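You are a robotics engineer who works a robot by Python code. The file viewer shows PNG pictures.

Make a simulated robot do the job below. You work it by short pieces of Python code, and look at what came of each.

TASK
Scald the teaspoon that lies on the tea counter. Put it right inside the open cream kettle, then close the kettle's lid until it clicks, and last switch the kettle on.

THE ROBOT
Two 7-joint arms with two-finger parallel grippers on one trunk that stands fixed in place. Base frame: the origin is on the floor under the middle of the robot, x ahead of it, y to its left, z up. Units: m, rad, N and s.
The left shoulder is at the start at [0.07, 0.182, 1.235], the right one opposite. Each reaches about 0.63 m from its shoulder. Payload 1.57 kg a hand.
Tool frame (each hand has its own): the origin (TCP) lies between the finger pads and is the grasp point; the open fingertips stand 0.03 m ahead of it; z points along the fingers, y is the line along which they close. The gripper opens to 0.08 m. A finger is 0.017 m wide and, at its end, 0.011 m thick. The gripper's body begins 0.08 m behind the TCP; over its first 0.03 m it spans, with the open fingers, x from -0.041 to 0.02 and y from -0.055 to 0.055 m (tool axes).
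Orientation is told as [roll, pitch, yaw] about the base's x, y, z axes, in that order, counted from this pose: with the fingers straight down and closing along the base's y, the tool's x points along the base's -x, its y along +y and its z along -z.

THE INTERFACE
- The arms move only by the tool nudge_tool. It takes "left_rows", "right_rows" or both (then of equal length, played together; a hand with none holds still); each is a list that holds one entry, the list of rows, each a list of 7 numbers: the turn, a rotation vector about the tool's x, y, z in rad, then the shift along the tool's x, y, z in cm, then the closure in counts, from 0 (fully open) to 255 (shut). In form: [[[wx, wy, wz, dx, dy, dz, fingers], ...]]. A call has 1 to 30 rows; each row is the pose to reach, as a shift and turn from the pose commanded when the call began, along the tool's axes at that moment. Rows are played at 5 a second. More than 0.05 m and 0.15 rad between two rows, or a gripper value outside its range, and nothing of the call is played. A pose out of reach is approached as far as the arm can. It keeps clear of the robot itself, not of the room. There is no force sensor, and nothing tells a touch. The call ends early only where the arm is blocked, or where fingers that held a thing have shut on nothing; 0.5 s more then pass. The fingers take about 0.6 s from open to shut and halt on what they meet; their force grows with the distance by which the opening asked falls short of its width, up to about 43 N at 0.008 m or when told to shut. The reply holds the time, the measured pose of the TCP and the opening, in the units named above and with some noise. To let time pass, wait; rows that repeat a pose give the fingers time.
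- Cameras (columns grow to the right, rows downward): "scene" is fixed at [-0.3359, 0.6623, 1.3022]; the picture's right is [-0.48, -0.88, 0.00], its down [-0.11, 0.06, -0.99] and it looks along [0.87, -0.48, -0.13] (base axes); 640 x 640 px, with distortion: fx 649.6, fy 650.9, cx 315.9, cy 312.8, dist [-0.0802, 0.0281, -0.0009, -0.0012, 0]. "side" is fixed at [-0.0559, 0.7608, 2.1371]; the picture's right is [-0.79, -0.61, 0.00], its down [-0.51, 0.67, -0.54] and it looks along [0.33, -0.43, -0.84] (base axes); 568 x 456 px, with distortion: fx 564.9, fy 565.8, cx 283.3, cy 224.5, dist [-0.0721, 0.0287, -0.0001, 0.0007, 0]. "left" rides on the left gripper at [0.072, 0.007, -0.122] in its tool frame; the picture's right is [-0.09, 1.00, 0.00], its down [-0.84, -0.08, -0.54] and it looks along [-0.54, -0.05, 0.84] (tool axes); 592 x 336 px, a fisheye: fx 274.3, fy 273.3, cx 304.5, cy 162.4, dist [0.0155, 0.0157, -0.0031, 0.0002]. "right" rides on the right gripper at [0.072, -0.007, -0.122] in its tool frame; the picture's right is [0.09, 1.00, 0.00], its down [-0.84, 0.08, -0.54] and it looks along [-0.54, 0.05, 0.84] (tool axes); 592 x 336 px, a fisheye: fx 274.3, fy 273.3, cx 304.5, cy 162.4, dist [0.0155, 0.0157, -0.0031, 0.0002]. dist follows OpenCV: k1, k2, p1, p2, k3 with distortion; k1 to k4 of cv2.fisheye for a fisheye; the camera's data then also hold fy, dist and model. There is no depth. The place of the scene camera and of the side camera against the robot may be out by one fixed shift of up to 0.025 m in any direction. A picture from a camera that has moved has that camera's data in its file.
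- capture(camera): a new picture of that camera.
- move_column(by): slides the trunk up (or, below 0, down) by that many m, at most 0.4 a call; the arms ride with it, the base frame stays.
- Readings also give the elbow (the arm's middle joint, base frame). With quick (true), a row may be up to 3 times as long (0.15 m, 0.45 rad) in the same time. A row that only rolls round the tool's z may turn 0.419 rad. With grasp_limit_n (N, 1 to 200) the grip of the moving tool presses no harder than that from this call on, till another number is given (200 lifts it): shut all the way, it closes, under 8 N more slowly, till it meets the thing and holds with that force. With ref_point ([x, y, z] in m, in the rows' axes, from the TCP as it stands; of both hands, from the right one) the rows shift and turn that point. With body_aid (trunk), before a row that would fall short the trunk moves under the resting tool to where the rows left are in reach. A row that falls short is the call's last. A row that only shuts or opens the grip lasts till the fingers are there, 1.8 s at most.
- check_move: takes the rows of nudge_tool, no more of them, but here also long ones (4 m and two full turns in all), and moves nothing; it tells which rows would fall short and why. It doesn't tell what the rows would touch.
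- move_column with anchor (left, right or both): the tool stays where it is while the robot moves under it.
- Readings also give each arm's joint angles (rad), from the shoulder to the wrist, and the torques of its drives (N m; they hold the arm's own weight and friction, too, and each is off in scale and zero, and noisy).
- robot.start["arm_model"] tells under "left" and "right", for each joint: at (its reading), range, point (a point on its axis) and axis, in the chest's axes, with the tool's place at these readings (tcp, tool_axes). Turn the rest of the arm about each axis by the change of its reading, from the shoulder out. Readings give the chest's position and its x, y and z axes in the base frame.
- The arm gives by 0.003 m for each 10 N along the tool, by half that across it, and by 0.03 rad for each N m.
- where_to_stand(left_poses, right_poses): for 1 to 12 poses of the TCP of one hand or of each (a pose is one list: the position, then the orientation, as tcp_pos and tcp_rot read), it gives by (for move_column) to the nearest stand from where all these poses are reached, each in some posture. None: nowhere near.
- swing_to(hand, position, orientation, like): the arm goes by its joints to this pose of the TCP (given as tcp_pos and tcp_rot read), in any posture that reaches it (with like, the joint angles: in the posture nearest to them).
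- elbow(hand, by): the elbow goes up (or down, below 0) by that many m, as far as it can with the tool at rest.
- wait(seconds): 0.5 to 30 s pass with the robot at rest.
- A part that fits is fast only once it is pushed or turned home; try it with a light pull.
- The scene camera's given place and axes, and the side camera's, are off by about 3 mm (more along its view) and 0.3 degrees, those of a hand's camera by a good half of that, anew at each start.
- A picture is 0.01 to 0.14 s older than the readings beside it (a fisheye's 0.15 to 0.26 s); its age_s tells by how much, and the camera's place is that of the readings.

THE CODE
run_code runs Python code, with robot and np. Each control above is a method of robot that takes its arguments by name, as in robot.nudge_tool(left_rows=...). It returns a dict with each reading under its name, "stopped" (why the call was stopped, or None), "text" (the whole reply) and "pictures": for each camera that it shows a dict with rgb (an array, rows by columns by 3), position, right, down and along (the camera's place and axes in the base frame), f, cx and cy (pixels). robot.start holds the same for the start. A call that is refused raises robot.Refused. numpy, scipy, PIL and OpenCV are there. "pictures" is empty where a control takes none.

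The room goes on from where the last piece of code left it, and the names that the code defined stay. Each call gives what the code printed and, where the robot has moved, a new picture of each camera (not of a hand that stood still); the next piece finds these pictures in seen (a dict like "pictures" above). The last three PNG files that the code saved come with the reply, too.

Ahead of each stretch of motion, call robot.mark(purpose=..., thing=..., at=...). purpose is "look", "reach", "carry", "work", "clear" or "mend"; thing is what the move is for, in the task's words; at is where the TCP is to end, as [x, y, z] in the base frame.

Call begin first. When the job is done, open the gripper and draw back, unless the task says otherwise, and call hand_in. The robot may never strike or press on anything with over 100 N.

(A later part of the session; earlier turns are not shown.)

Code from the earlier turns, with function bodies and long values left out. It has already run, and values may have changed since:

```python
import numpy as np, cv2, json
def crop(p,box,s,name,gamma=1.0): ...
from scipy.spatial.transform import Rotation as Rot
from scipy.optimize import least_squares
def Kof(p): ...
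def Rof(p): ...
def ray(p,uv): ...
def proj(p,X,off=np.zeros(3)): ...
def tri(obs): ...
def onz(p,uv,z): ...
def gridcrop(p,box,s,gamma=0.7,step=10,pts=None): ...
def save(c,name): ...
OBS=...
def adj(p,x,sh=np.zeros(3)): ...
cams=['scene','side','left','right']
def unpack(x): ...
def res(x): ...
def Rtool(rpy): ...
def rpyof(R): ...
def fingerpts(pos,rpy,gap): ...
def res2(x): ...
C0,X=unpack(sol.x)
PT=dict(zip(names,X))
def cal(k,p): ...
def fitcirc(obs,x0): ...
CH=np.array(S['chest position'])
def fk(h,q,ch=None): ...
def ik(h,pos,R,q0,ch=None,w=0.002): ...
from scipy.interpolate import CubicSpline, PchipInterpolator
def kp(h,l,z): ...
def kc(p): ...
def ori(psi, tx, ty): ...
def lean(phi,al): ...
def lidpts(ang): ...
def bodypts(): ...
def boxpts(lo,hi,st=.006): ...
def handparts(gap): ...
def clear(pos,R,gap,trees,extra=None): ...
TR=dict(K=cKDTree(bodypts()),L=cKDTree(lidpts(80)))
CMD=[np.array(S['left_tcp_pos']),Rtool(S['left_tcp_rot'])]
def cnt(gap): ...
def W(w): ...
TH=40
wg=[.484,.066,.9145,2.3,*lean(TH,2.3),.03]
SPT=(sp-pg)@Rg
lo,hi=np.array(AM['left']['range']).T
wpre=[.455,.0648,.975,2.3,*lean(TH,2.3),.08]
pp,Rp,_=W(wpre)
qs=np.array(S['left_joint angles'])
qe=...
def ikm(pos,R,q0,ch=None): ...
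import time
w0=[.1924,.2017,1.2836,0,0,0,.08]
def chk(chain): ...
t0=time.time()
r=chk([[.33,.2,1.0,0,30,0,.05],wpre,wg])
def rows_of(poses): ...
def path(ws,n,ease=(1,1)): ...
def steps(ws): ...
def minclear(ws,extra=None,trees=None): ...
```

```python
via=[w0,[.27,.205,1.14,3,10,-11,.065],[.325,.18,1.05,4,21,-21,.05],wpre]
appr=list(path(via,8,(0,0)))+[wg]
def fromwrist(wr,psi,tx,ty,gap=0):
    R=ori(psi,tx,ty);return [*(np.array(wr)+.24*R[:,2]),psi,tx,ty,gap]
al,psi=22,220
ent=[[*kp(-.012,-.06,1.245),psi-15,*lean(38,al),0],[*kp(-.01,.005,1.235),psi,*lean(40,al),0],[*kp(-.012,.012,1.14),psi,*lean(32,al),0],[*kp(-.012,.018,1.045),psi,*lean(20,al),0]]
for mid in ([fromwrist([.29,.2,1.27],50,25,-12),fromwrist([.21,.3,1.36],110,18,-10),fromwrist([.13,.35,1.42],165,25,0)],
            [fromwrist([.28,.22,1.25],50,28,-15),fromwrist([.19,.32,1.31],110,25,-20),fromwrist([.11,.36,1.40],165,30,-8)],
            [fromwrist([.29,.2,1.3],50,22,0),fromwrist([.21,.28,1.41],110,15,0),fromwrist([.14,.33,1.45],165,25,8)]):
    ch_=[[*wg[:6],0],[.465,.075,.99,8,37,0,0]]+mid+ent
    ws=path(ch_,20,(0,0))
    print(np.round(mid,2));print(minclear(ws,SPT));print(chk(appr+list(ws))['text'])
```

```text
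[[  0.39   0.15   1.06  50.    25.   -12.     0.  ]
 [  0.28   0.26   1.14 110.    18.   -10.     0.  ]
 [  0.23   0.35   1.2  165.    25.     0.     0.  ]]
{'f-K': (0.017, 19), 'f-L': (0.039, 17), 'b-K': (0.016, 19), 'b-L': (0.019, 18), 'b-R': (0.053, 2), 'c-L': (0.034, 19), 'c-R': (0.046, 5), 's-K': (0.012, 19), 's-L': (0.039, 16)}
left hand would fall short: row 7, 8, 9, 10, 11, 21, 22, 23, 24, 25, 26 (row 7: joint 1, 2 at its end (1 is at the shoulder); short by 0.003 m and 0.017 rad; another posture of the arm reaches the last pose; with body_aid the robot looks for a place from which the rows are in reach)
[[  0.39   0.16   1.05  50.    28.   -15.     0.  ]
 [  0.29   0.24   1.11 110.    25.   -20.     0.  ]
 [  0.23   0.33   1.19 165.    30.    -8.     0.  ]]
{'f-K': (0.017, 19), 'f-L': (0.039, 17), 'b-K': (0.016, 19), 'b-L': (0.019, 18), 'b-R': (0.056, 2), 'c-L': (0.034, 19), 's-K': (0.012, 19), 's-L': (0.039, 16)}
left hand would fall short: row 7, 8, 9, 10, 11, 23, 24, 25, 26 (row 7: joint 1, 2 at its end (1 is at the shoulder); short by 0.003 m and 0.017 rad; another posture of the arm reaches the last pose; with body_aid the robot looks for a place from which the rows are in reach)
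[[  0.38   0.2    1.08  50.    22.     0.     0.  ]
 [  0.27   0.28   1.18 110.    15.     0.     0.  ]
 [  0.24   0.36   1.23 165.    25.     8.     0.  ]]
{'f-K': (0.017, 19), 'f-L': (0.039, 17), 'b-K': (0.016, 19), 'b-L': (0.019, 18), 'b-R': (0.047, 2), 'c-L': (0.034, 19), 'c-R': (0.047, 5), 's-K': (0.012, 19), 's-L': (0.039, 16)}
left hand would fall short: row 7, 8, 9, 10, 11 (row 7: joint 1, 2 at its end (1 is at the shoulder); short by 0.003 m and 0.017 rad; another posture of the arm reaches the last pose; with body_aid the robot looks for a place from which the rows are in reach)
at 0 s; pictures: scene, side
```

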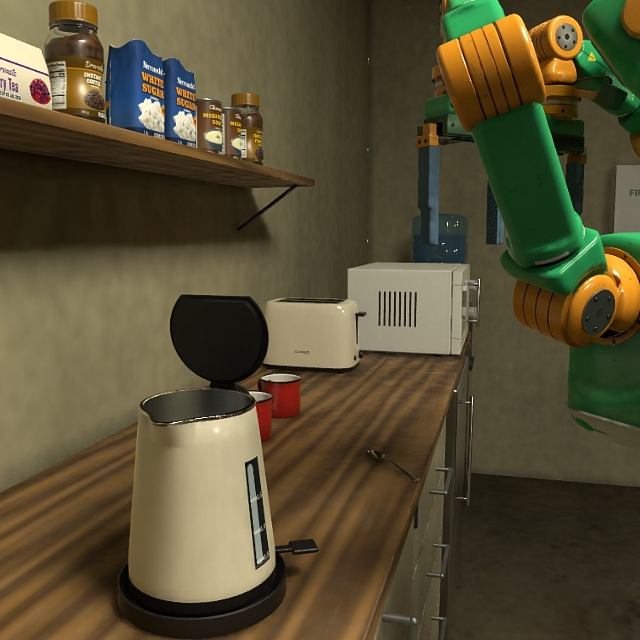

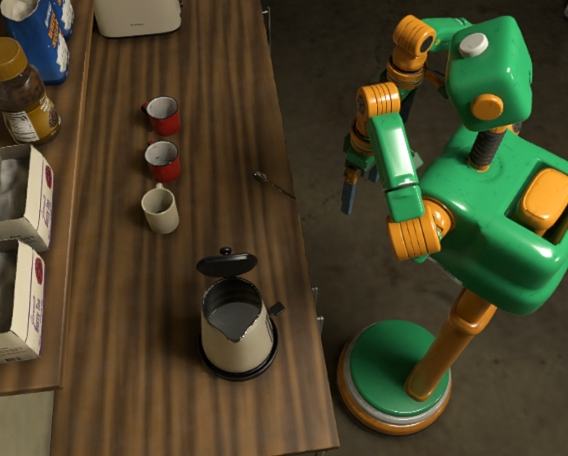

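```python
cands={'a':[w0,[.27,.21,1.14,5,10,-10,.065],[.3,.22,1.0,10,20,-15,.05],wpre],
'b':[w0,[.265,.21,1.13,3,11,-13,.065],[.32,.185,1.01,4,24,-23,.05],wpre],
'c':[w0,[.265,.21,1.13,3,11,-14,.065],[.325,.19,1.02,4,25,-25,.05],wpre],
'd':[w0,[.265,.205,1.13,3,11,-14,.065],[.32,.175,1.02,4,23,-24,.05],wpre]}
for k,v in cands.items():
    print(k,[chk(list(path(v,n,e))+[wg])['text'][:12] for n,e in((8,(0,0)),(12,(0,0)),(18,(1,1)),(22,(1,1)),(28,(1,1)))],minclear(path(v,22)))
    print('  min wrist dist',min(np.linalg.norm(W(w)[0]-.21*W(w)[1][:,2]-[.071,.182,1.235]) for w in path(v,22)))
mids=([fromwrist([.29,.2,1.27],50,25,-12),fromwrist([.21,.3,1.36],110,18,-10),fromwrist([.13,.35,1.42],165,25,0)],
            [fromwrist([.28,.22,1.25],50,28,-15),fromwrist([.19,.32,1.31],110,25,-20),fromwrist([.11,.36,1.40],165,30,-8)],
            [fromwrist([.29,.2,1.3],50,22,0),fromwrist([.21,.28,1.41],110,15,0),fromwrist([.14,.33,1.45],165,25,8)],
            [fromwrist([.25,.22,1.24],50,32,-12),fromwrist([.19,.29,1.33],110,25,-10),fromwrist([.13,.33,1.42],165,28,5)])
for mid in mids:
    ws=path([[*wg[:6],0],[.465,.075,.99,8,37,0,0]]+mid+ent,20,(0,0))
    print(chk(list(path(cands['b'],9,(0,0)))+[wg]+list(ws))['text'])
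```

```text
a ['every row is', 'every row is', 'every row is', 'every row is', 'every row is'] {'f-R': (0.054, 0), 'b-R': (0.055, 0)}
  min wrist dist 0.17731786015996315
b ['every row is', 'every row is', 'every row is', 'every row is', 'every row is'] {'f-R': (0.055, 0), 'b-R': (0.056, 0)}
  min wrist dist 0.18089027666082805
c ['every row is', 'every row is', 'every row is', 'every row is', 'every row is'] {'f-R': (0.055, 0), 'b-R': (0.056, 0)}
  min wrist dist 0.18725629932004395
d ['every row is', 'every row is', 'every row is', 'every row is', 'every row is'] {'f-R': (0.055, 0), 'b-R': (0.055, 0)}
  min wrist dist 0.18098683335234791
every row is in reach
every row is in reach
left hand would fall short: row 20, 21, 22, 23, 24, 25, 26, 27, 28, 29, 30 (row 20: joint 1, 6 at its end (1 is at the shoulder); short by 0.009 m and 0.052 rad; another posture of the arm reaches the last pose; with body_aid the robot looks for a place from which the rows are in reach)
every row is in reach
at 0 s; pictures: scene, side
```

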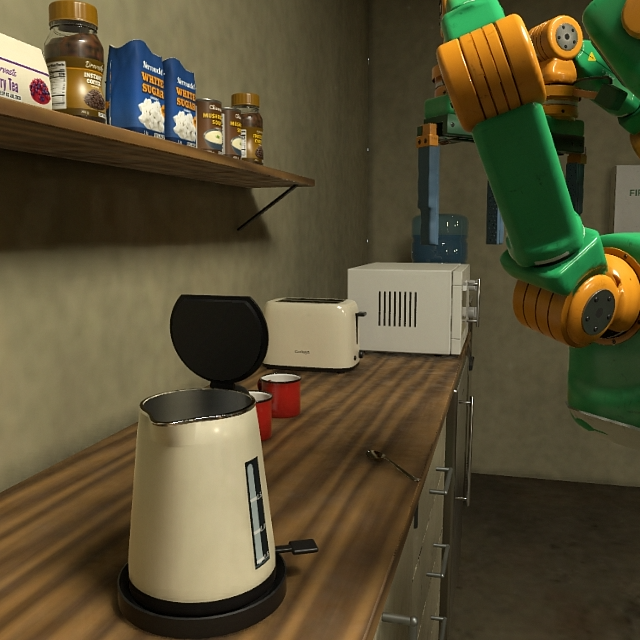

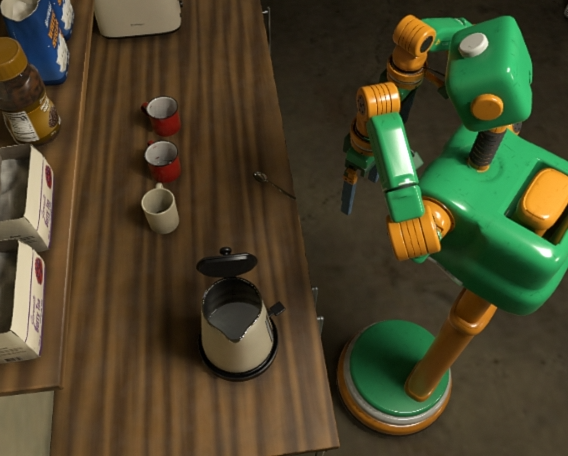

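```python
WC=list(w0);LAST=None
def go(ws,**kw):
    global WC,LAST
    P=[W(w) for w in ws]
    r=robot.nudge_tool(left_rows=[rows_of(P)],**kw);LAST=r
    CMD[0],CMD[1]=P[-1][0],P[-1][1];WC=list(ws[-1])
    print(r['text']);print('STOPPED',r['stopped'])
    print('err',(np.array(r['left_tcp_pos'])-CMD[0]).round(4),Rot.from_matrix(Rtool(r['left_tcp_rot'])@CMD[1].T).as_rotvec().round(4))
    return r
wpre=[.462,.065,.96,2.3,*lean(TH,2.3),.03]
ws=path(cands['b'][:-1]+[wpre],22)
c=chk(list(ws)+[wg])['text'];print(c,steps(ws))
if c.startswith('every'):
    robot.mark(purpose='reach',thing='teaspoon',at=W(wpre)[0].tolist())
    r=go(ws)
```

```text
every row is in reach (np.float64(0.028), 0.07)
time: 5.6
left_tcp_pos: [0.4416, 0.064, 0.9826]
left_tcp_rot: [-0.003, -0.702, 0.04]
left_finger_gap: 0.0311
left_joint angles: [0.855, 0.38, -1.173, 1.906, -2.866, 1.632, -1.913]
left_joint torques: [5.51, -0.21, 2.76, 1.53, -0.5, -0.21, -0.01]
left_elbow: [0.2328, 0.2437, 1.1068]
right_tcp_pos: [0.224, 0.0367, 1.3136]
right_tcp_rot: [0.001, 0.003, 0.002]
right_finger_gap: 0.0799
right_joint angles: [2.618, -0.122, -1.499, 0.976, -0.595, 2.009, -1.77]
right_joint torques: [3.19, 3.11, 1.15, -2.28, 0.03, 0.01, -0.04]
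right_elbow: [0.1728, -0.1305, 1.4202]
left joints allow a turn about the tool's z of: [2.094, -4.887]
trunk travel left (down, up): [-0.872, 0.068]
chest position: [0.0023, 0.0009, 1.2366]
chest axes: [[1.0, 0.0, -0.0021], [0.0, 1.0, -0.0007], [0.0021, 0.0007, 1.0]]
STOPPED None
err [-0.0011 -0.0002 -0.0004] [-0.0021 -0.004  -0.0021]
at 6 s; pictures: scene, left, side
```

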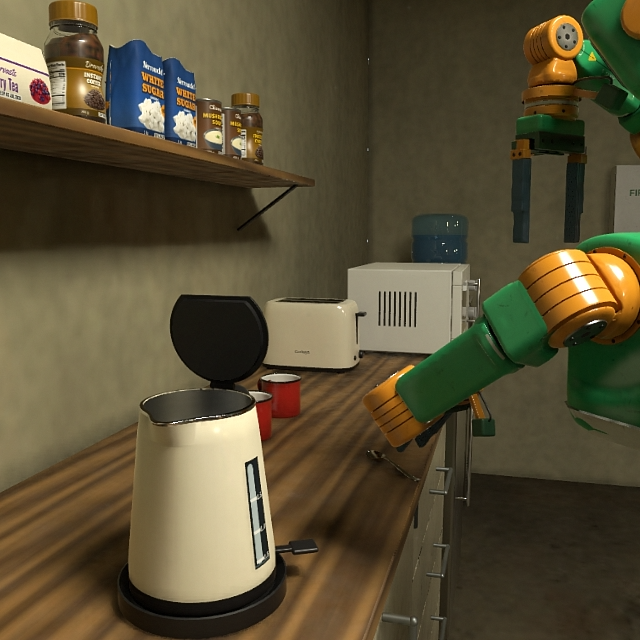

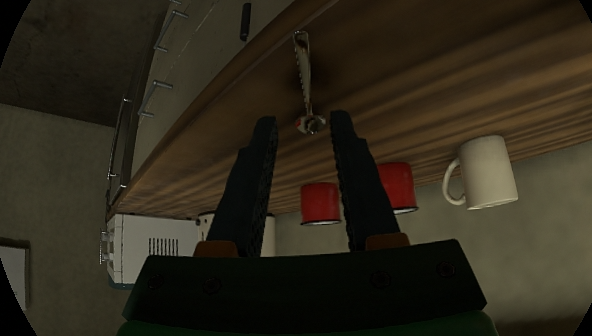

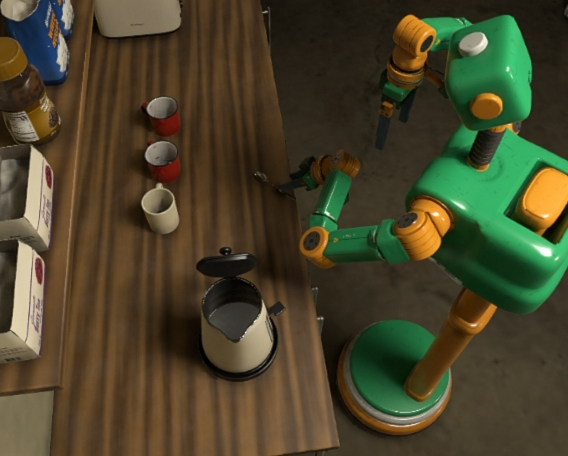

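```python
P1={k:robot.capture(camera=k)['pictures'][k] for k in cams}
L1=P1['left'];print(L1['position'],L1['along'])
neck=np.array([0.5239,0.0686,0.9188])
pts=np.vstack([PT['tip'],PT['end'],neck,fingerpts(LAST['left_tcp_pos'],LAST['left_tcp_rot'],.0311)])
print(proj(L1,pts[:3]))
save(gridcrop(L1,(240,15,370,165),7,gamma=.5,pts=proj(L1,pts)),'a.png')
save(gridcrop(P1['side'],(240,145,350,215),9,pts=proj(C0['side'],pts)),'b.png')
save(gridcrop(P1['scene'],(355,400,465,495),9,pts=proj(C0['scene'],pts)),'c.png')
```

```text
[0.3091 0.0652 1.0309] [ 0.9557 -0.0103 -0.2942]
[[309.1417 129.7082]
 [296.1822  29.3268]
 [307.965  112.2112]]
at 6 s; pictures: a.png, b.png, c.png
```

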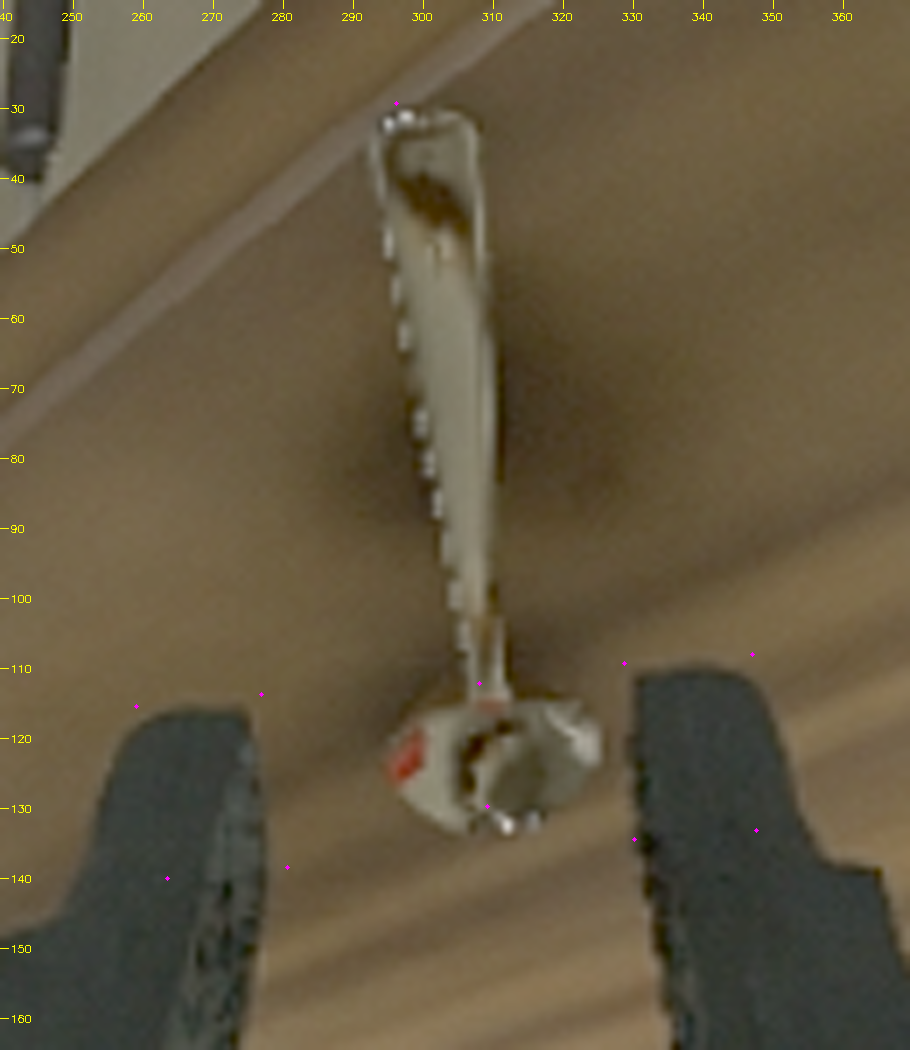

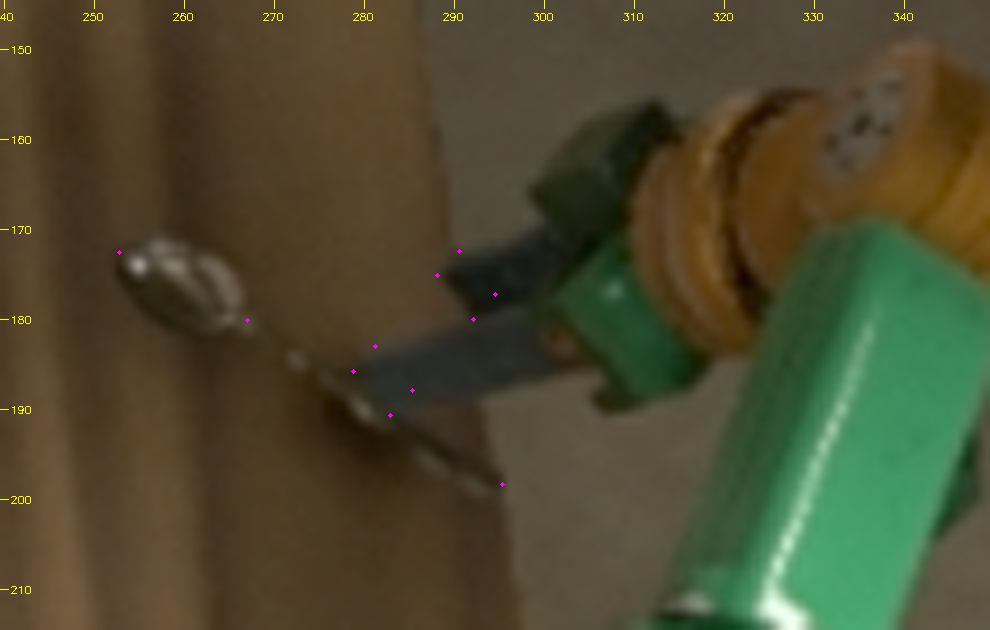

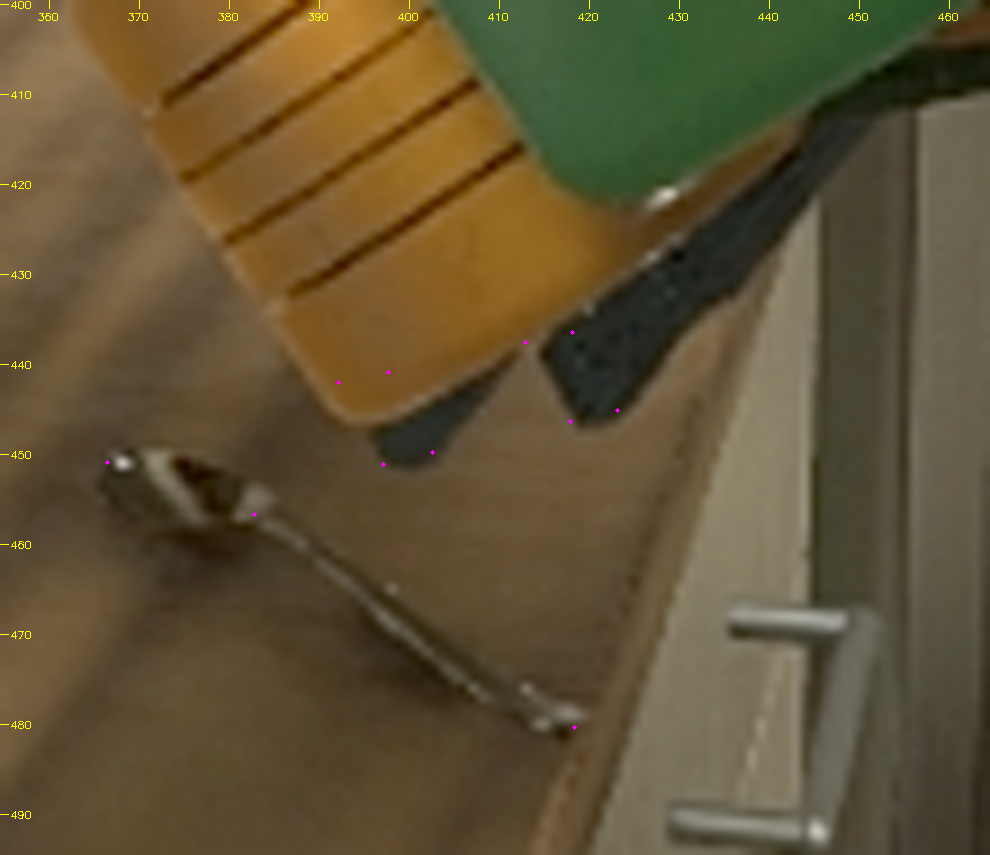

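```python
def triw(obs):
    X0=tri(obs)[0]
    s=least_squares(lambda X:np.concatenate([(proj(p,X)-uv)*np.linalg.norm(X0-p['position'])/p['f']/np.hypot(.001,.002*np.linalg.norm(X0-p['position'])) for p,uv in obs]),X0,diff_step=1e-4)
    return s.x,[np.round(proj(p,s.x)-uv,1) for p,uv in obs]
OBS['neck']=dict(scene=(383,456),side=(266.5,180.3),left=(262,190),right=(305.7,177.5))
Q={}
for n,uv in dict(end=(300.2,31),tip=(311,133.3),neck=(309.3,114.3)).items():
    Q[n],e=triw([(C0[k],v) for k,v in OBS[n].items()]+[(L1,uv)]);print(n,Q[n],e)
sd=Q['tip']-Q['end'];sd[2]=0;sd/=np.linalg.norm(sd);sn=np.array([-sd[1],sd[0],0]);print(np.rad2deg(np.arctan2(sd[1],sd[0])))
for uv in [(418,479.7),(414,478.5),(410,476),(405,472.3),(400,468.3),(395,464.3),(390,460.3),(386,457.5),(382,455.3),(366.3,451)]:
    p=C0['scene'];d=ray(p,np.array(uv)-(0.8,.4));q=p['position']+d*((Q['end']-p['position'])@sn)/(d@sn);print(uv,q)
print('width',onz(L1,(293,38),.91)-onz(L1,(308.5,37),.91),onz(L1,(300,80),.914),onz(L1,(310.5,80),.914))
# counter front edge: plane from the hand view cut by rays of the side view
d1,d2=ray(L1,[(240,77),(318,15)]);n_=np.cross(d1,d2)
for cam,uv in(('side',(290,175)),('side',(294.5,203)),('right',(270,164.5)),('right',(304,141))):
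    p=C0[cam];d=ray(p,uv);print(cam,p['position']+d*((L1['position']-p['position'])@n_)/(d@n_))
```

```text
end [0.4317 0.0651 0.9097] [array([-0.5, -0.8]), array([-0.1,  0.1]), array([ 0.1, -0. ]), array([0.8, 0.2]), array([-1.6, -0.6])]
tip [0.5702 0.0703 0.9186] [array([ 0.6, -2.1]), array([ 0.3, -1. ]), array([1.1, 0.2]), array([ 0.1, -0.3]), array([-0.7, -0.8])]
neck [0.5229 0.0694 0.921 ] [array([-0.2, -0.3]), array([ 0.6, -0.3]), array([-0. ,  0.3]), array([0.4, 0. ]), array([-0.3, -0.5])]
2.1218783797059912
(418, 479.7) [0.4336 0.0652 0.9094]
(414, 478.5) [0.4434 0.0656 0.908 ]
(410, 476) [0.4534 0.066  0.9088]
(405, 472.3) [0.4662 0.0664 0.9108]
(400, 468.3) [0.4793 0.0669 0.9134]
(395, 464.3) [0.4927 0.0674 0.9159]
(390, 460.3) [0.5063 0.0679 0.9186]
(386, 457.5) [0.5173 0.0683 0.92  ]
(382, 455.3) [0.5286 0.0687 0.9204]
(366.3, 451) [0.5743 0.0704 0.9143]
width [ 0.     -0.0096  0.    ] [0.4799 0.0637 0.914 ] [0.4808 0.0715 0.914 ]
side [0.4921 0.0078 0.9039]
side [0.4263 0.0753 0.9044]
right [ 0.4904 -0.0143  0.9268]
right [0.4268 0.0558 0.9227]
at 6 s; pictures: none, as the robot has not moved
```

```python
wg=[.489,.0675,.914,2.2,*lean(TH,2.2),.024]
ws=path([WC,[.483,.067,.932,*wg[3:6],.025],wg],7)
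c=chk(ws)['text'];print(c,steps(ws))
if c.startswith('every'):
    robot.mark(purpose='reach',thing='teaspoon',at=W(wg)[0].tolist())
    r=go(ws)
    P2={k:robot.capture(camera=k)['pictures'][k] for k in ('left','scene','side')}
    save(gridcrop(P2['left'],(240,30,370,180),6,gamma=.5),'a.png')
    save(gridcrop(P2['scene'],(355,400,465,495),9),'b.png')
```

```text
every row is in reach (np.float64(0.011), 0.001)
time: 7.3
left_tcp_pos: [0.4684, 0.0665, 0.9381]
left_tcp_rot: [-0.001, -0.704, 0.044]
left_finger_gap: 0.0251
left_joint angles: [0.976, 0.38, -1.422, 1.634, -2.813, 1.339, -1.772]
left_joint torques: [3.97, -0.32, 1.22, 0.95, 0.5, -0.28, 0.05]
left_elbow: [0.2474, 0.2431, 1.1203]
right_tcp_pos: [0.2239, 0.0378, 1.3141]
right_tcp_rot: [0.001, 0.001, 0.002]
right_finger_gap: 0.0799
right_joint angles: [2.616, -0.12, -1.499, 0.981, -0.595, 2.005, -1.768]
right_joint torques: [2.9, 3.6, 0.95, -2.15, -0.04, -0.09, -0.09]
right_elbow: [0.1742, -0.1354, 1.4247]
left joints allow a turn about the tool's z of: [2.094, -4.887]
trunk travel left (down, up): [-0.872, 0.068]
chest position: [0.0001, 0.0013, 1.236]
chest axes: [[1.0, 0.0001, -0.0003], [-0.0001, 1.0, -0.0008], [0.0003, 0.0008, 1.0]]
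STOPPED None
err [-0.0013 -0.0003  0.0011] [-0.0005 -0.0059  0.005 ]
at 7 s; pictures: scene, left, side, a.png, b.png
```

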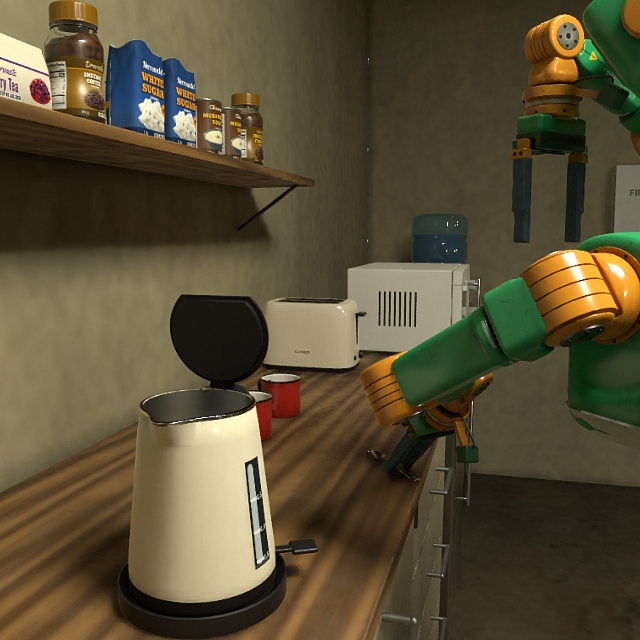

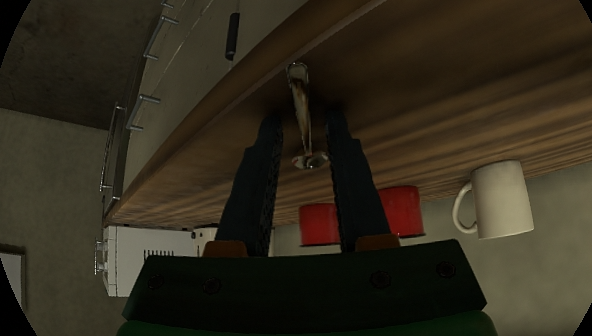

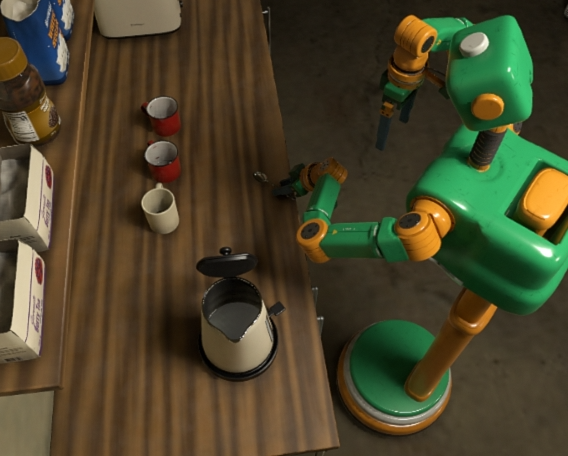

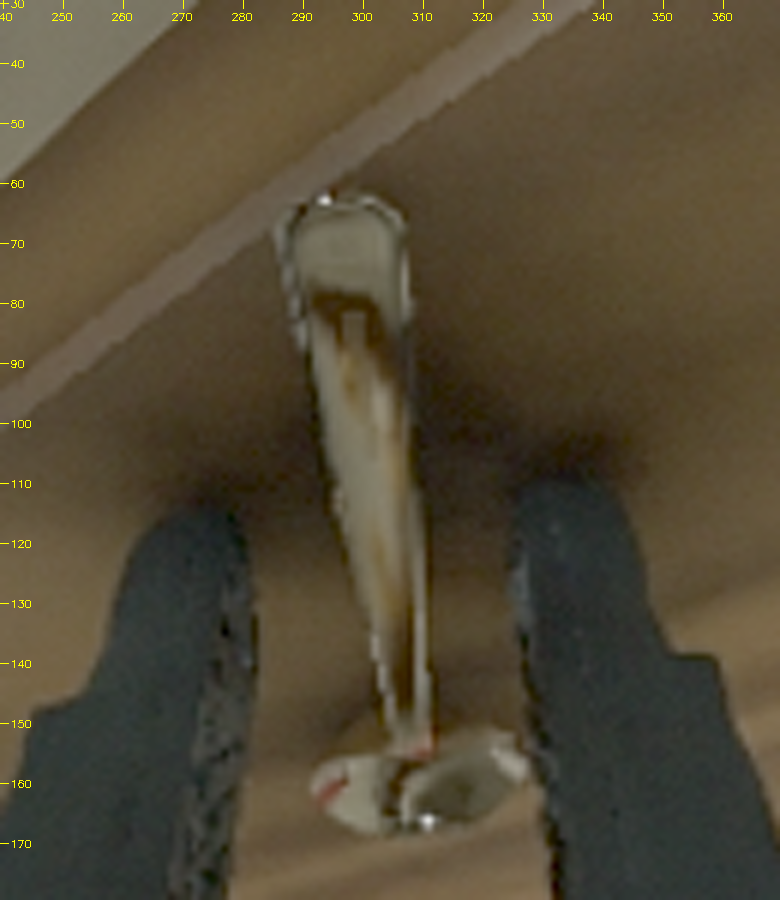

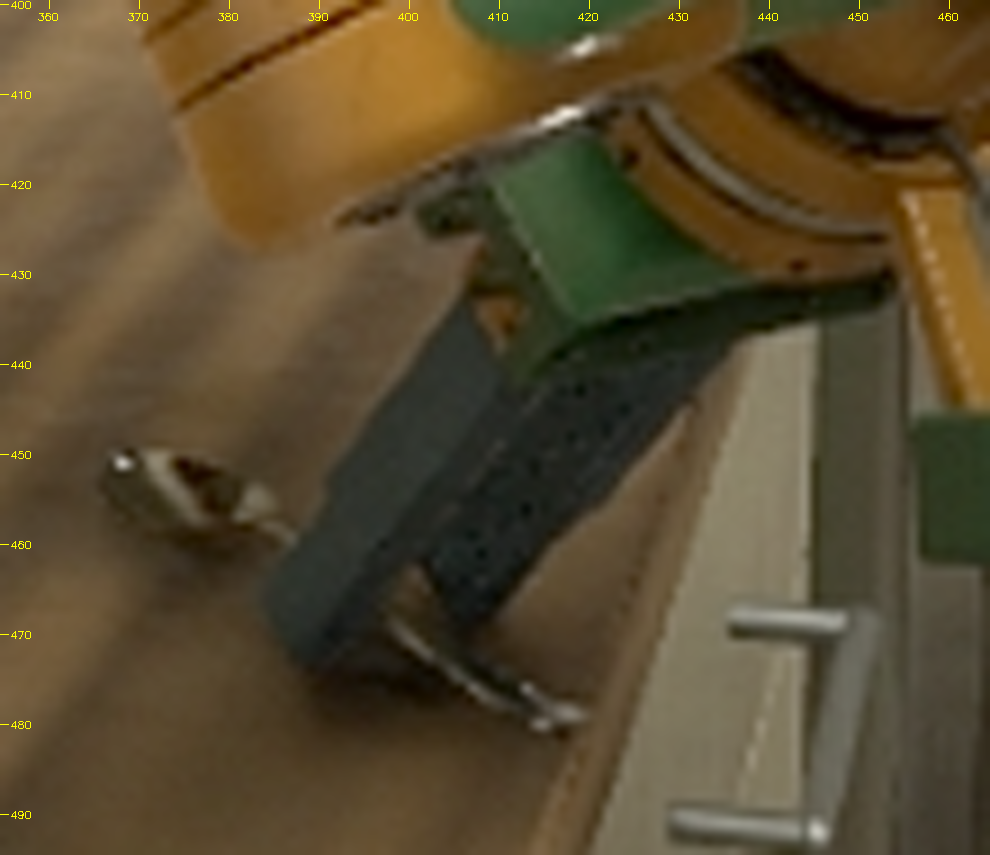

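```python
L2=P2['left']
for n,a,b in(('end',(300.2,31),(296.5,62)),('tip',(311,133.3),(310.5,168.3)),('neck',(309.3,114.3),(308.7,153))):
    print(n,tri([(L1,a),(L2,b)]),triw([(C0[k],v) for k,v in OBS[n].items()]+[(L1,a),(L2,b)])[0])
low=fingerpts(LAST['left_tcp_pos'],LAST['left_tcp_rot'],.025)[:,2].min();print('lowest finger corner',low)
if low<.9105:
    robot.mark(purpose='reach',thing='teaspoon',at=W(wg)[0].tolist())
    r=go([[*wg[:6],0]],grasp_limit_n=25)
    P3={k:robot.capture(camera=k)['pictures'][k] for k in ('left','scene')}
    save(gridcrop(P3['left'],(240,30,370,180),6,gamma=.5),'a.png')
```

```text
end (array([0.4346, 0.0656, 0.9073]), [array([-0.8, -0.1]), array([1.1, 0.1])]) [0.4318 0.0652 0.9095]
tip (array([0.5724, 0.0702, 0.9185]), [array([-0.7, -0. ]), array([0.8, 0. ])]) [0.5702 0.07   0.9188]
neck (array([0.527 , 0.0691, 0.9193]), [array([-0.7, -0. ]), array([0.9, 0. ])]) [0.5232 0.069  0.9207]
lowest finger corner 0.9097125111054293
time: 8.7
left_tcp_pos: [0.4676, 0.0652, 0.9381]
left_tcp_rot: [0.001, -0.702, 0.042]
left_finger_gap: 0.0058
left_joint angles: [0.979, 0.377, -1.422, 1.632, -2.808, 1.34, -1.775]
left_joint torques: [4.49, -0.12, 1.76, 0.46, 0.06, 0.17, -0.02]
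left_elbow: [0.2487, 0.2392, 1.1224]
right_tcp_pos: [0.2242, 0.0359, 1.3132]
right_tcp_rot: [0.001, 0.001, 0.002]
right_finger_gap: 0.0799
right_joint angles: [2.613, -0.122, -1.501, 0.976, -0.599, 2.007, -1.773]
right_joint torques: [3.45, 3.05, 1.21, -2.25, 0.02, 0.02, -0.03]
right_elbow: [0.1771, -0.1326, 1.4204]
left joints allow a turn about the tool's z of: [2.094, -4.887]
trunk travel left (down, up): [-0.872, 0.068]
chest position: [-0.0001, 0.0009, 1.2357]
chest axes: [[1.0, -0.0001, -0.0002], [0.0001, 1.0, -0.0005], [0.0002, 0.0005, 1.0]]
STOPPED None
err [-0.0021 -0.0016  0.0011] [ 0.0009 -0.0038  0.0042]
at 9 s; pictures: scene, left, side, a.png
```

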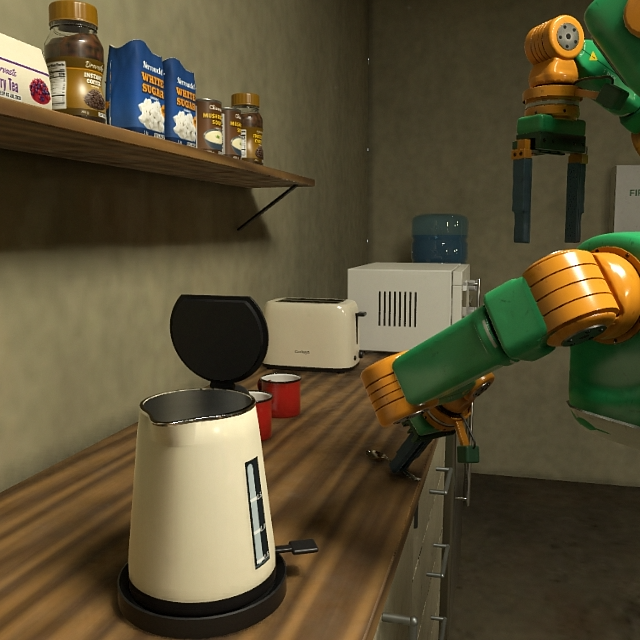

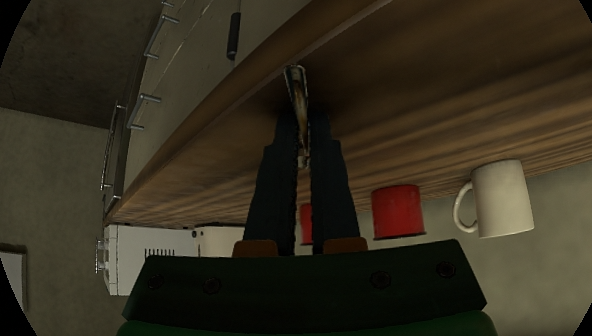

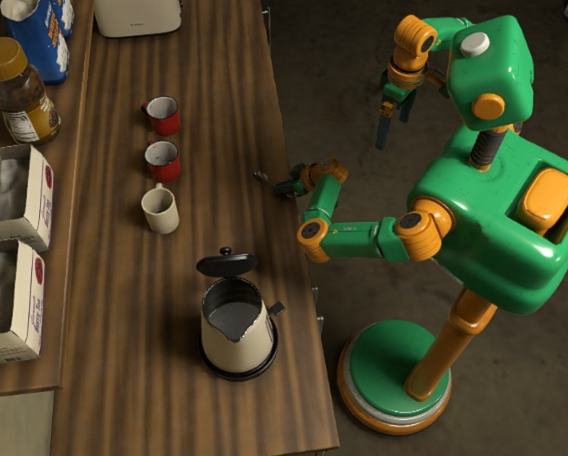

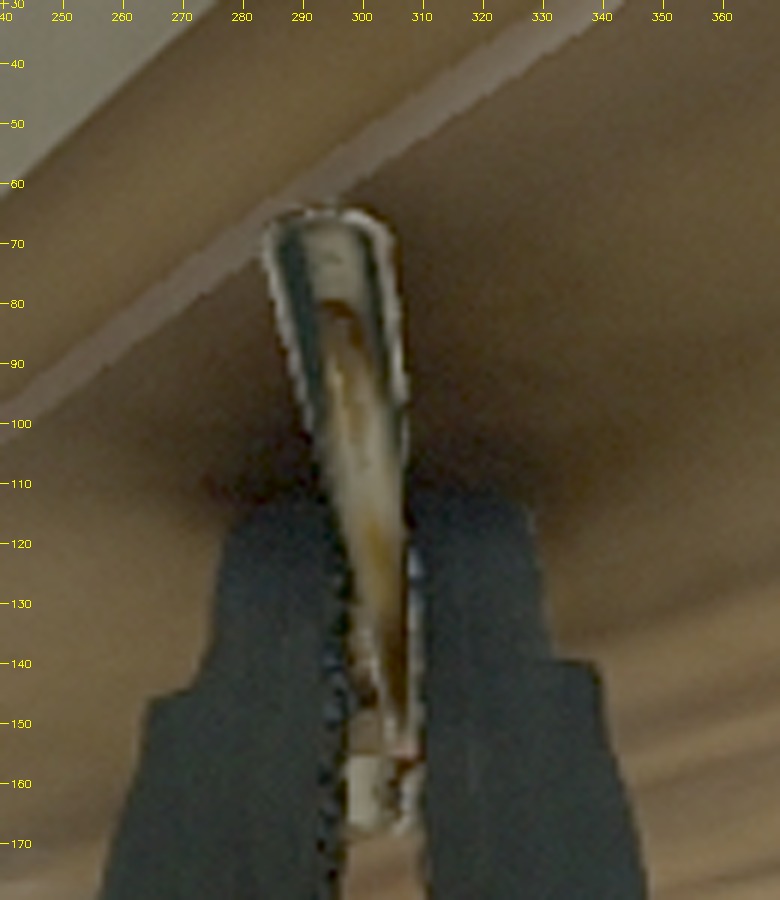

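```python
wl=[.472,.085,.985,8,38,0,0]
ws=path([WC,[.486,.069,.94,2.5,40,1.5,0],wl],7)
for mid in mids: print(chk(list(ws)+list(path([wl]+mid+ent,22,(0,0))))['text'][:130])
c=chk(ws)['text'];print(c,steps(ws))
if c.startswith('every'):
    robot.mark(purpose='carry',thing='teaspoon',at=W(wl)[0].tolist())
    r=go(ws)
    P4={k:robot.capture(camera=k)['pictures'][k] for k in cams}
    save(gridcrop(P4['left'],(240,30,370,180),6,gamma=.5),'a.png')
    save(gridcrop(P4['scene'],(335,370,465,475),8),'b.png')
    save(gridcrop(P4['side'],(230,145,340,215),9),'c.png')
```

```text
every row is in reach
every row is in reach
left hand would fall short: row 18, 19, 20, 21, 22, 23, 24, 25, 26, 27, 28, 29 (row 18: joint 1, 6 at its end (1 is at the shoulde
every row is in reach
every row is in reach (np.float64(0.018), 0.038)
time: 10.3
left_tcp_pos: [0.4529, 0.0862, 1.0076]
left_tcp_rot: [-0.109, -0.658, 0.177]
left_finger_gap: 0.0064
left_joint angles: [1.082, 0.522, -1.279, 1.93, -2.597, 1.552, -1.74]
left_joint torques: [6.21, -0.65, 2.96, 0.94, -0.66, -0.11, 0.05]
left_elbow: [0.2514, 0.2723, 1.1475]
right_tcp_pos: [0.2253, 0.0371, 1.3124]
right_tcp_rot: [0.001, 0.003, 0.002]
right_finger_gap: 0.0799
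right_joint angles: [2.616, -0.12, -1.499, 0.979, -0.595, 2.005, -1.768]
right_joint torques: [3.0, 2.72, 1.23, -2.43, 0.03, 0.01, -0.04]
right_elbow: [0.1745, -0.1371, 1.4237]
left joints allow a turn about the tool's z of: [2.094, -5.061]
trunk travel left (down, up): [-0.872, 0.068]
chest position: [0.0027, 0.002, 1.2356]
chest axes: [[1.0, 0.0, -0.0023], [0.0, 1.0, -0.001], [0.0023, 0.001, 1.0]]
STOPPED None
err [-0.0006  0.0012 -0.001 ] [-0.0001 -0.0024  0.0001]
at 10 s; pictures: scene, left, side, a.png, b.png, c.png
```

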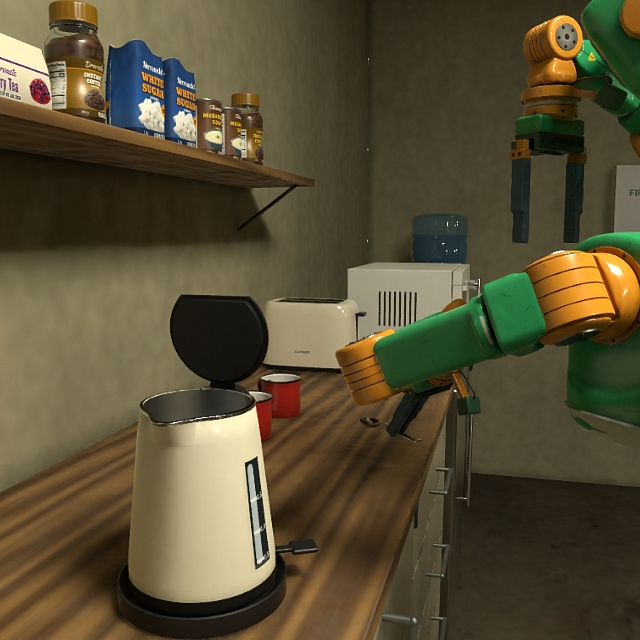

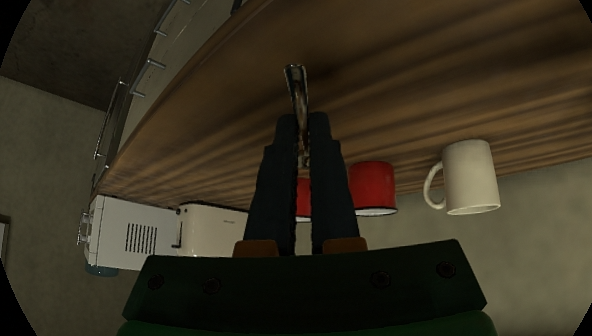

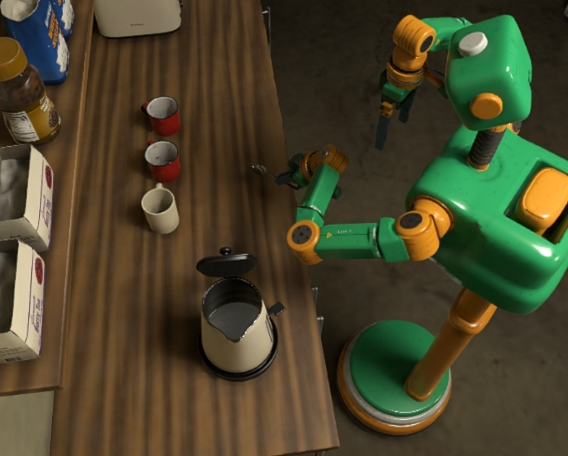

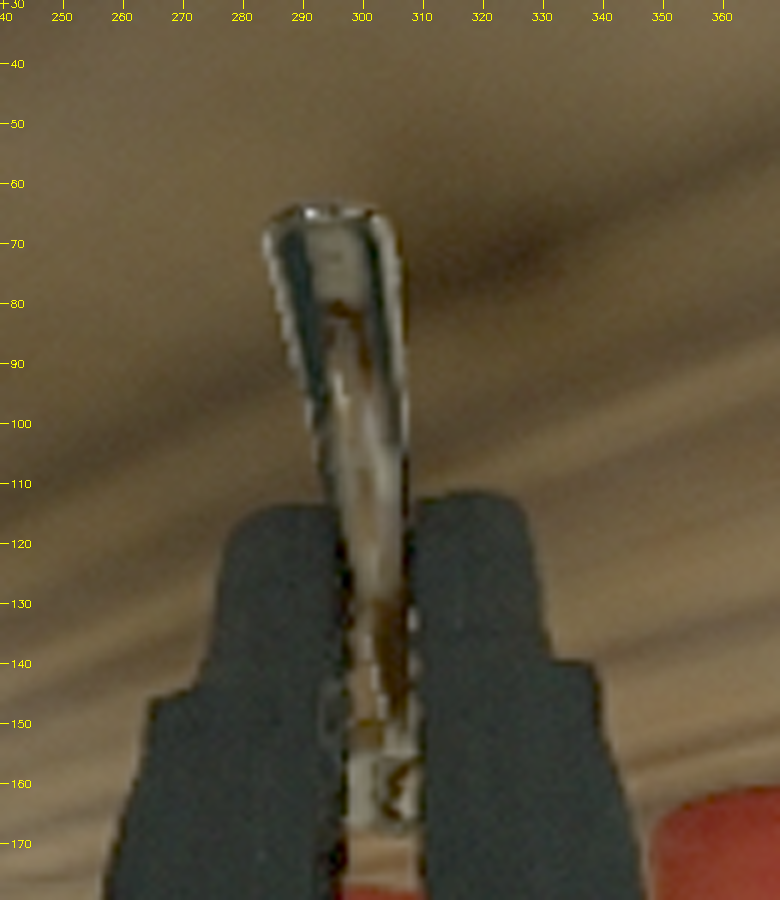

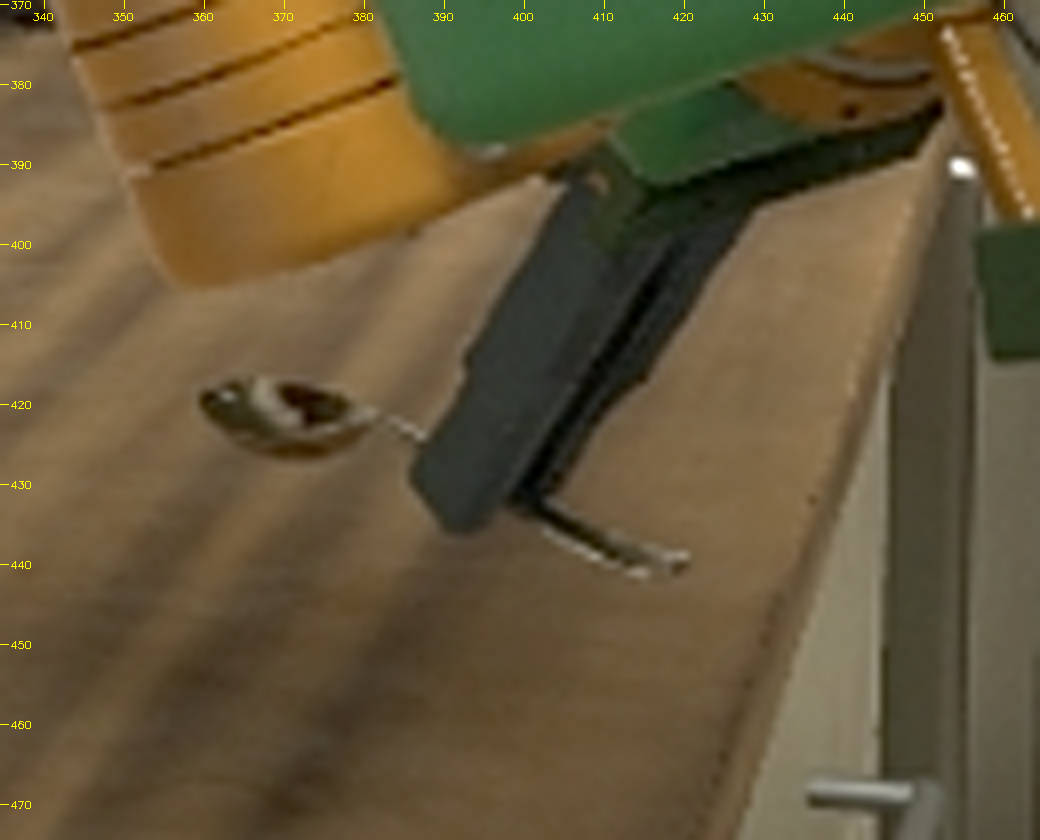

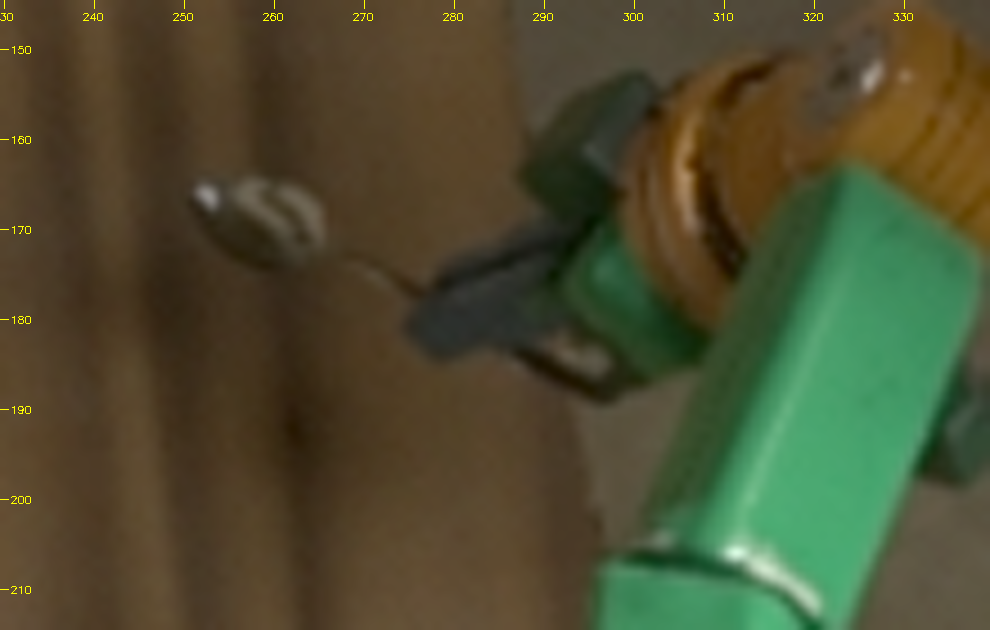

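```python
from scipy.optimize import minimize
sp=np.array([[x,.0648+(x-.4317)*.038+dy*np.interp(x,[.43,.523,.535,.555,.571],[.005,.003,.012,.013,.003]),np.interp(x,[.4317,.443,.52,.55,.571],[.910,.9085,.921,.912,.918])] for x in np.linspace(.4317,.571,30) for dy in(-1,1)])
SPT=(sp-[.468,.066,.9381])@Rtool([0,-.703,.043])
HP=handparts(.02);HP['s']=SPT
def cl(w):
    p,R,_=W(w);return min(TR[n].query(v@R.T+p)[0].min() for v in HP.values() for n in 'KL')
def mk(x,z): return [*kp(x[0]/100,x[1]/100,z),x[2]*10,x[3]*10,x[4]*10,0]
for z in(1.14,1.09,1.05,1.04,1.03):
    s=minimize(lambda x:-cl(mk(x,z))+1e-4*(x[2]-22)**2,[-1,1.5,22,2,.7],method='Nelder-Mead',options=dict(maxfev=250,initial_simplex=np.array([-1,1.5,22,2,.7])+np.vstack([np.zeros(5),np.eye(5)*.6])))
    w=mk(s.x,z);p,R,_=W(w);print(z,s.x.round(2),round(cl(w),4),'tip',kc(R@SPT[-1]+p),'end',kc(R@SPT[0]+p))
```

```text
1.14 [-0.67  0.02 20.95  3.65  0.92] 0.0385 tip [ 0.0013 -0.0254  1.0605] end [-0.0135  0.0212  1.1919]
1.09 [ 0.39  0.63 19.04  3.14 -0.16] 0.0289 tip [-0.0042 -0.0249  1.0125] end [0.0091 0.0312 1.1403]
1.05 [ 0.73  1.04 21.21  2.3  -0.03] 0.0175 tip [ 0.0128 -0.0371  0.9811] end [0.0021 0.0456 1.0937]
1.04 [ 0.04  0.89 22.72  1.54  0.08] 0.0162 tip [ 0.016  -0.0452  0.9778] end [-0.0125  0.0475  1.0789]
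1.03 [-1.67  0.34 22.11  0.6   0.04] 0.0162 tip [-0.0147 -0.0581  0.9729] end [-0.0205  0.0469  1.0655]
at 10 s; pictures: none, as the robot has not moved
```

```python
wtop=[*kp(-.012,0.0,1.235),205,37,7,0];wmid=[*kp(-.006,.003,1.14),211,32,6,0];wm2=[*kp(-.004,.007,1.085),216,25,3.5,0];wrel=[*kp(-.004,.009,1.04),222,16,1.5,0]
carry=[WC,fromwrist([.28,.21,1.26],50,27,-13),fromwrist([.205,.3,1.35],108,21,-12),fromwrist([.135,.35,1.42],160,26,-2),[*kp(-.012,-.055,1.24),188,33,5,0],wtop]
ws=path(carry,36)
print(steps(ws),minclear(ws,SPT));ins=path([wtop,wmid,wm2,wrel],14);print(minclear(ins,SPT))
ws30=path(carry,30,(.7,.8));print(steps(ws30),minclear(ws30,SPT))
c1=chk(ws30)['text'];c2=chk(list(path(carry,24))+list(ins[2::3])+[wrel])['text'];print(c1,c2)
print(np.round(ws30[::3],3))
if c1.startswith('every') and c2.startswith('every') and steps(ws30)[1]<.15 and min(v[0] for v in minclear(ws30,SPT).values())>.03:
    robot.mark(purpose='carry',thing='teaspoon',at=W(wtop)[0].tolist())
    r=go(ws30)
```

```text
(np.float64(0.021), 0.108) {'f-L': (0.041, 35), 'b-L': (0.057, 19), 'c-R': (0.05, 11), 's-K': (0.041, 32), 's-L': (0.044, 35)}
{'f-K': (0.017, 11), 'f-L': (0.036, 1), 'b-K': (0.016, 13), 'b-L': (0.02, 7), 'c-L': (0.035, 10), 's-K': (0.016, 11), 's-L': (0.044, 3)}
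(np.float64(0.025), 0.129) {'f-L': (0.041, 29), 'b-L': (0.058, 15), 'c-R': (0.05, 9), 's-K': (0.04, 27), 's-L': (0.044, 29)}
every row is in reach every row is in reach
[[  0.467   0.089   0.989  10.169  37.247  -1.064   0.   ]
 [  0.432   0.119   1.017  27.362  31.905  -8.58    0.   ]
 [  0.394   0.152   1.047  46.676  27.547 -12.893   0.   ]
 [  0.355   0.187   1.077  67.701  24.339 -12.891   0.   ]
 [  0.318   0.221   1.106  89.134  21.857 -12.516   0.   ]
 [  0.287   0.256   1.135 111.055  21.026 -11.85    0.   ]
 [  0.258   0.291   1.167 133.479  22.512  -8.321   0.   ]
 [  0.241   0.333   1.199 155.972  25.415  -2.917   0.   ]
 [  0.244   0.397   1.231 176.766  29.938   2.489   0.   ]
 [  0.267   0.457   1.239 197.606  35.286   6.319   0.   ]]
time: 17.3
left_tcp_pos: [0.2694, 0.4688, 1.2583]
left_tcp_rot: [0.185, 0.632, -2.645]
left_finger_gap: 0.0064
left_joint angles: [0.915, 2.213, -0.506, 1.562, -1.059, 1.4, 0.108]
left_joint torques: [0.58, 3.87, 3.06, -1.17, 0.08, -0.51, 0.01]
left_elbow: [-0.0148, 0.3652, 1.3253]
right_tcp_pos: [0.2253, 0.0374, 1.3124]
right_tcp_rot: [0.001, 0.003, 0.002]
right_finger_gap: 0.0799
right_joint angles: [2.611, -0.113, -1.501, 0.984, -0.599, 2.005, -1.772]
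right_joint torques: [3.07, 3.64, 1.15, -2.0, 0.03, 0.0, -0.02]
right_elbow: [0.1777, -0.1344, 1.42]
left joints allow a turn about the tool's z of: [3.142, -3.142]
trunk travel left (down, up): [-0.872, 0.068]
chest position: [0.0004, 0.0015, 1.2359]
chest axes: [[1.0, 0.0, -0.001], [0.0, 1.0, -0.0024], [0.001, 0.0024, 1.0]]
STOPPED None
err [-0.0011 -0.0003 -0.0005] [0.0015 0.0026 0.0003]
at 17 s; pictures: scene, left, side
```

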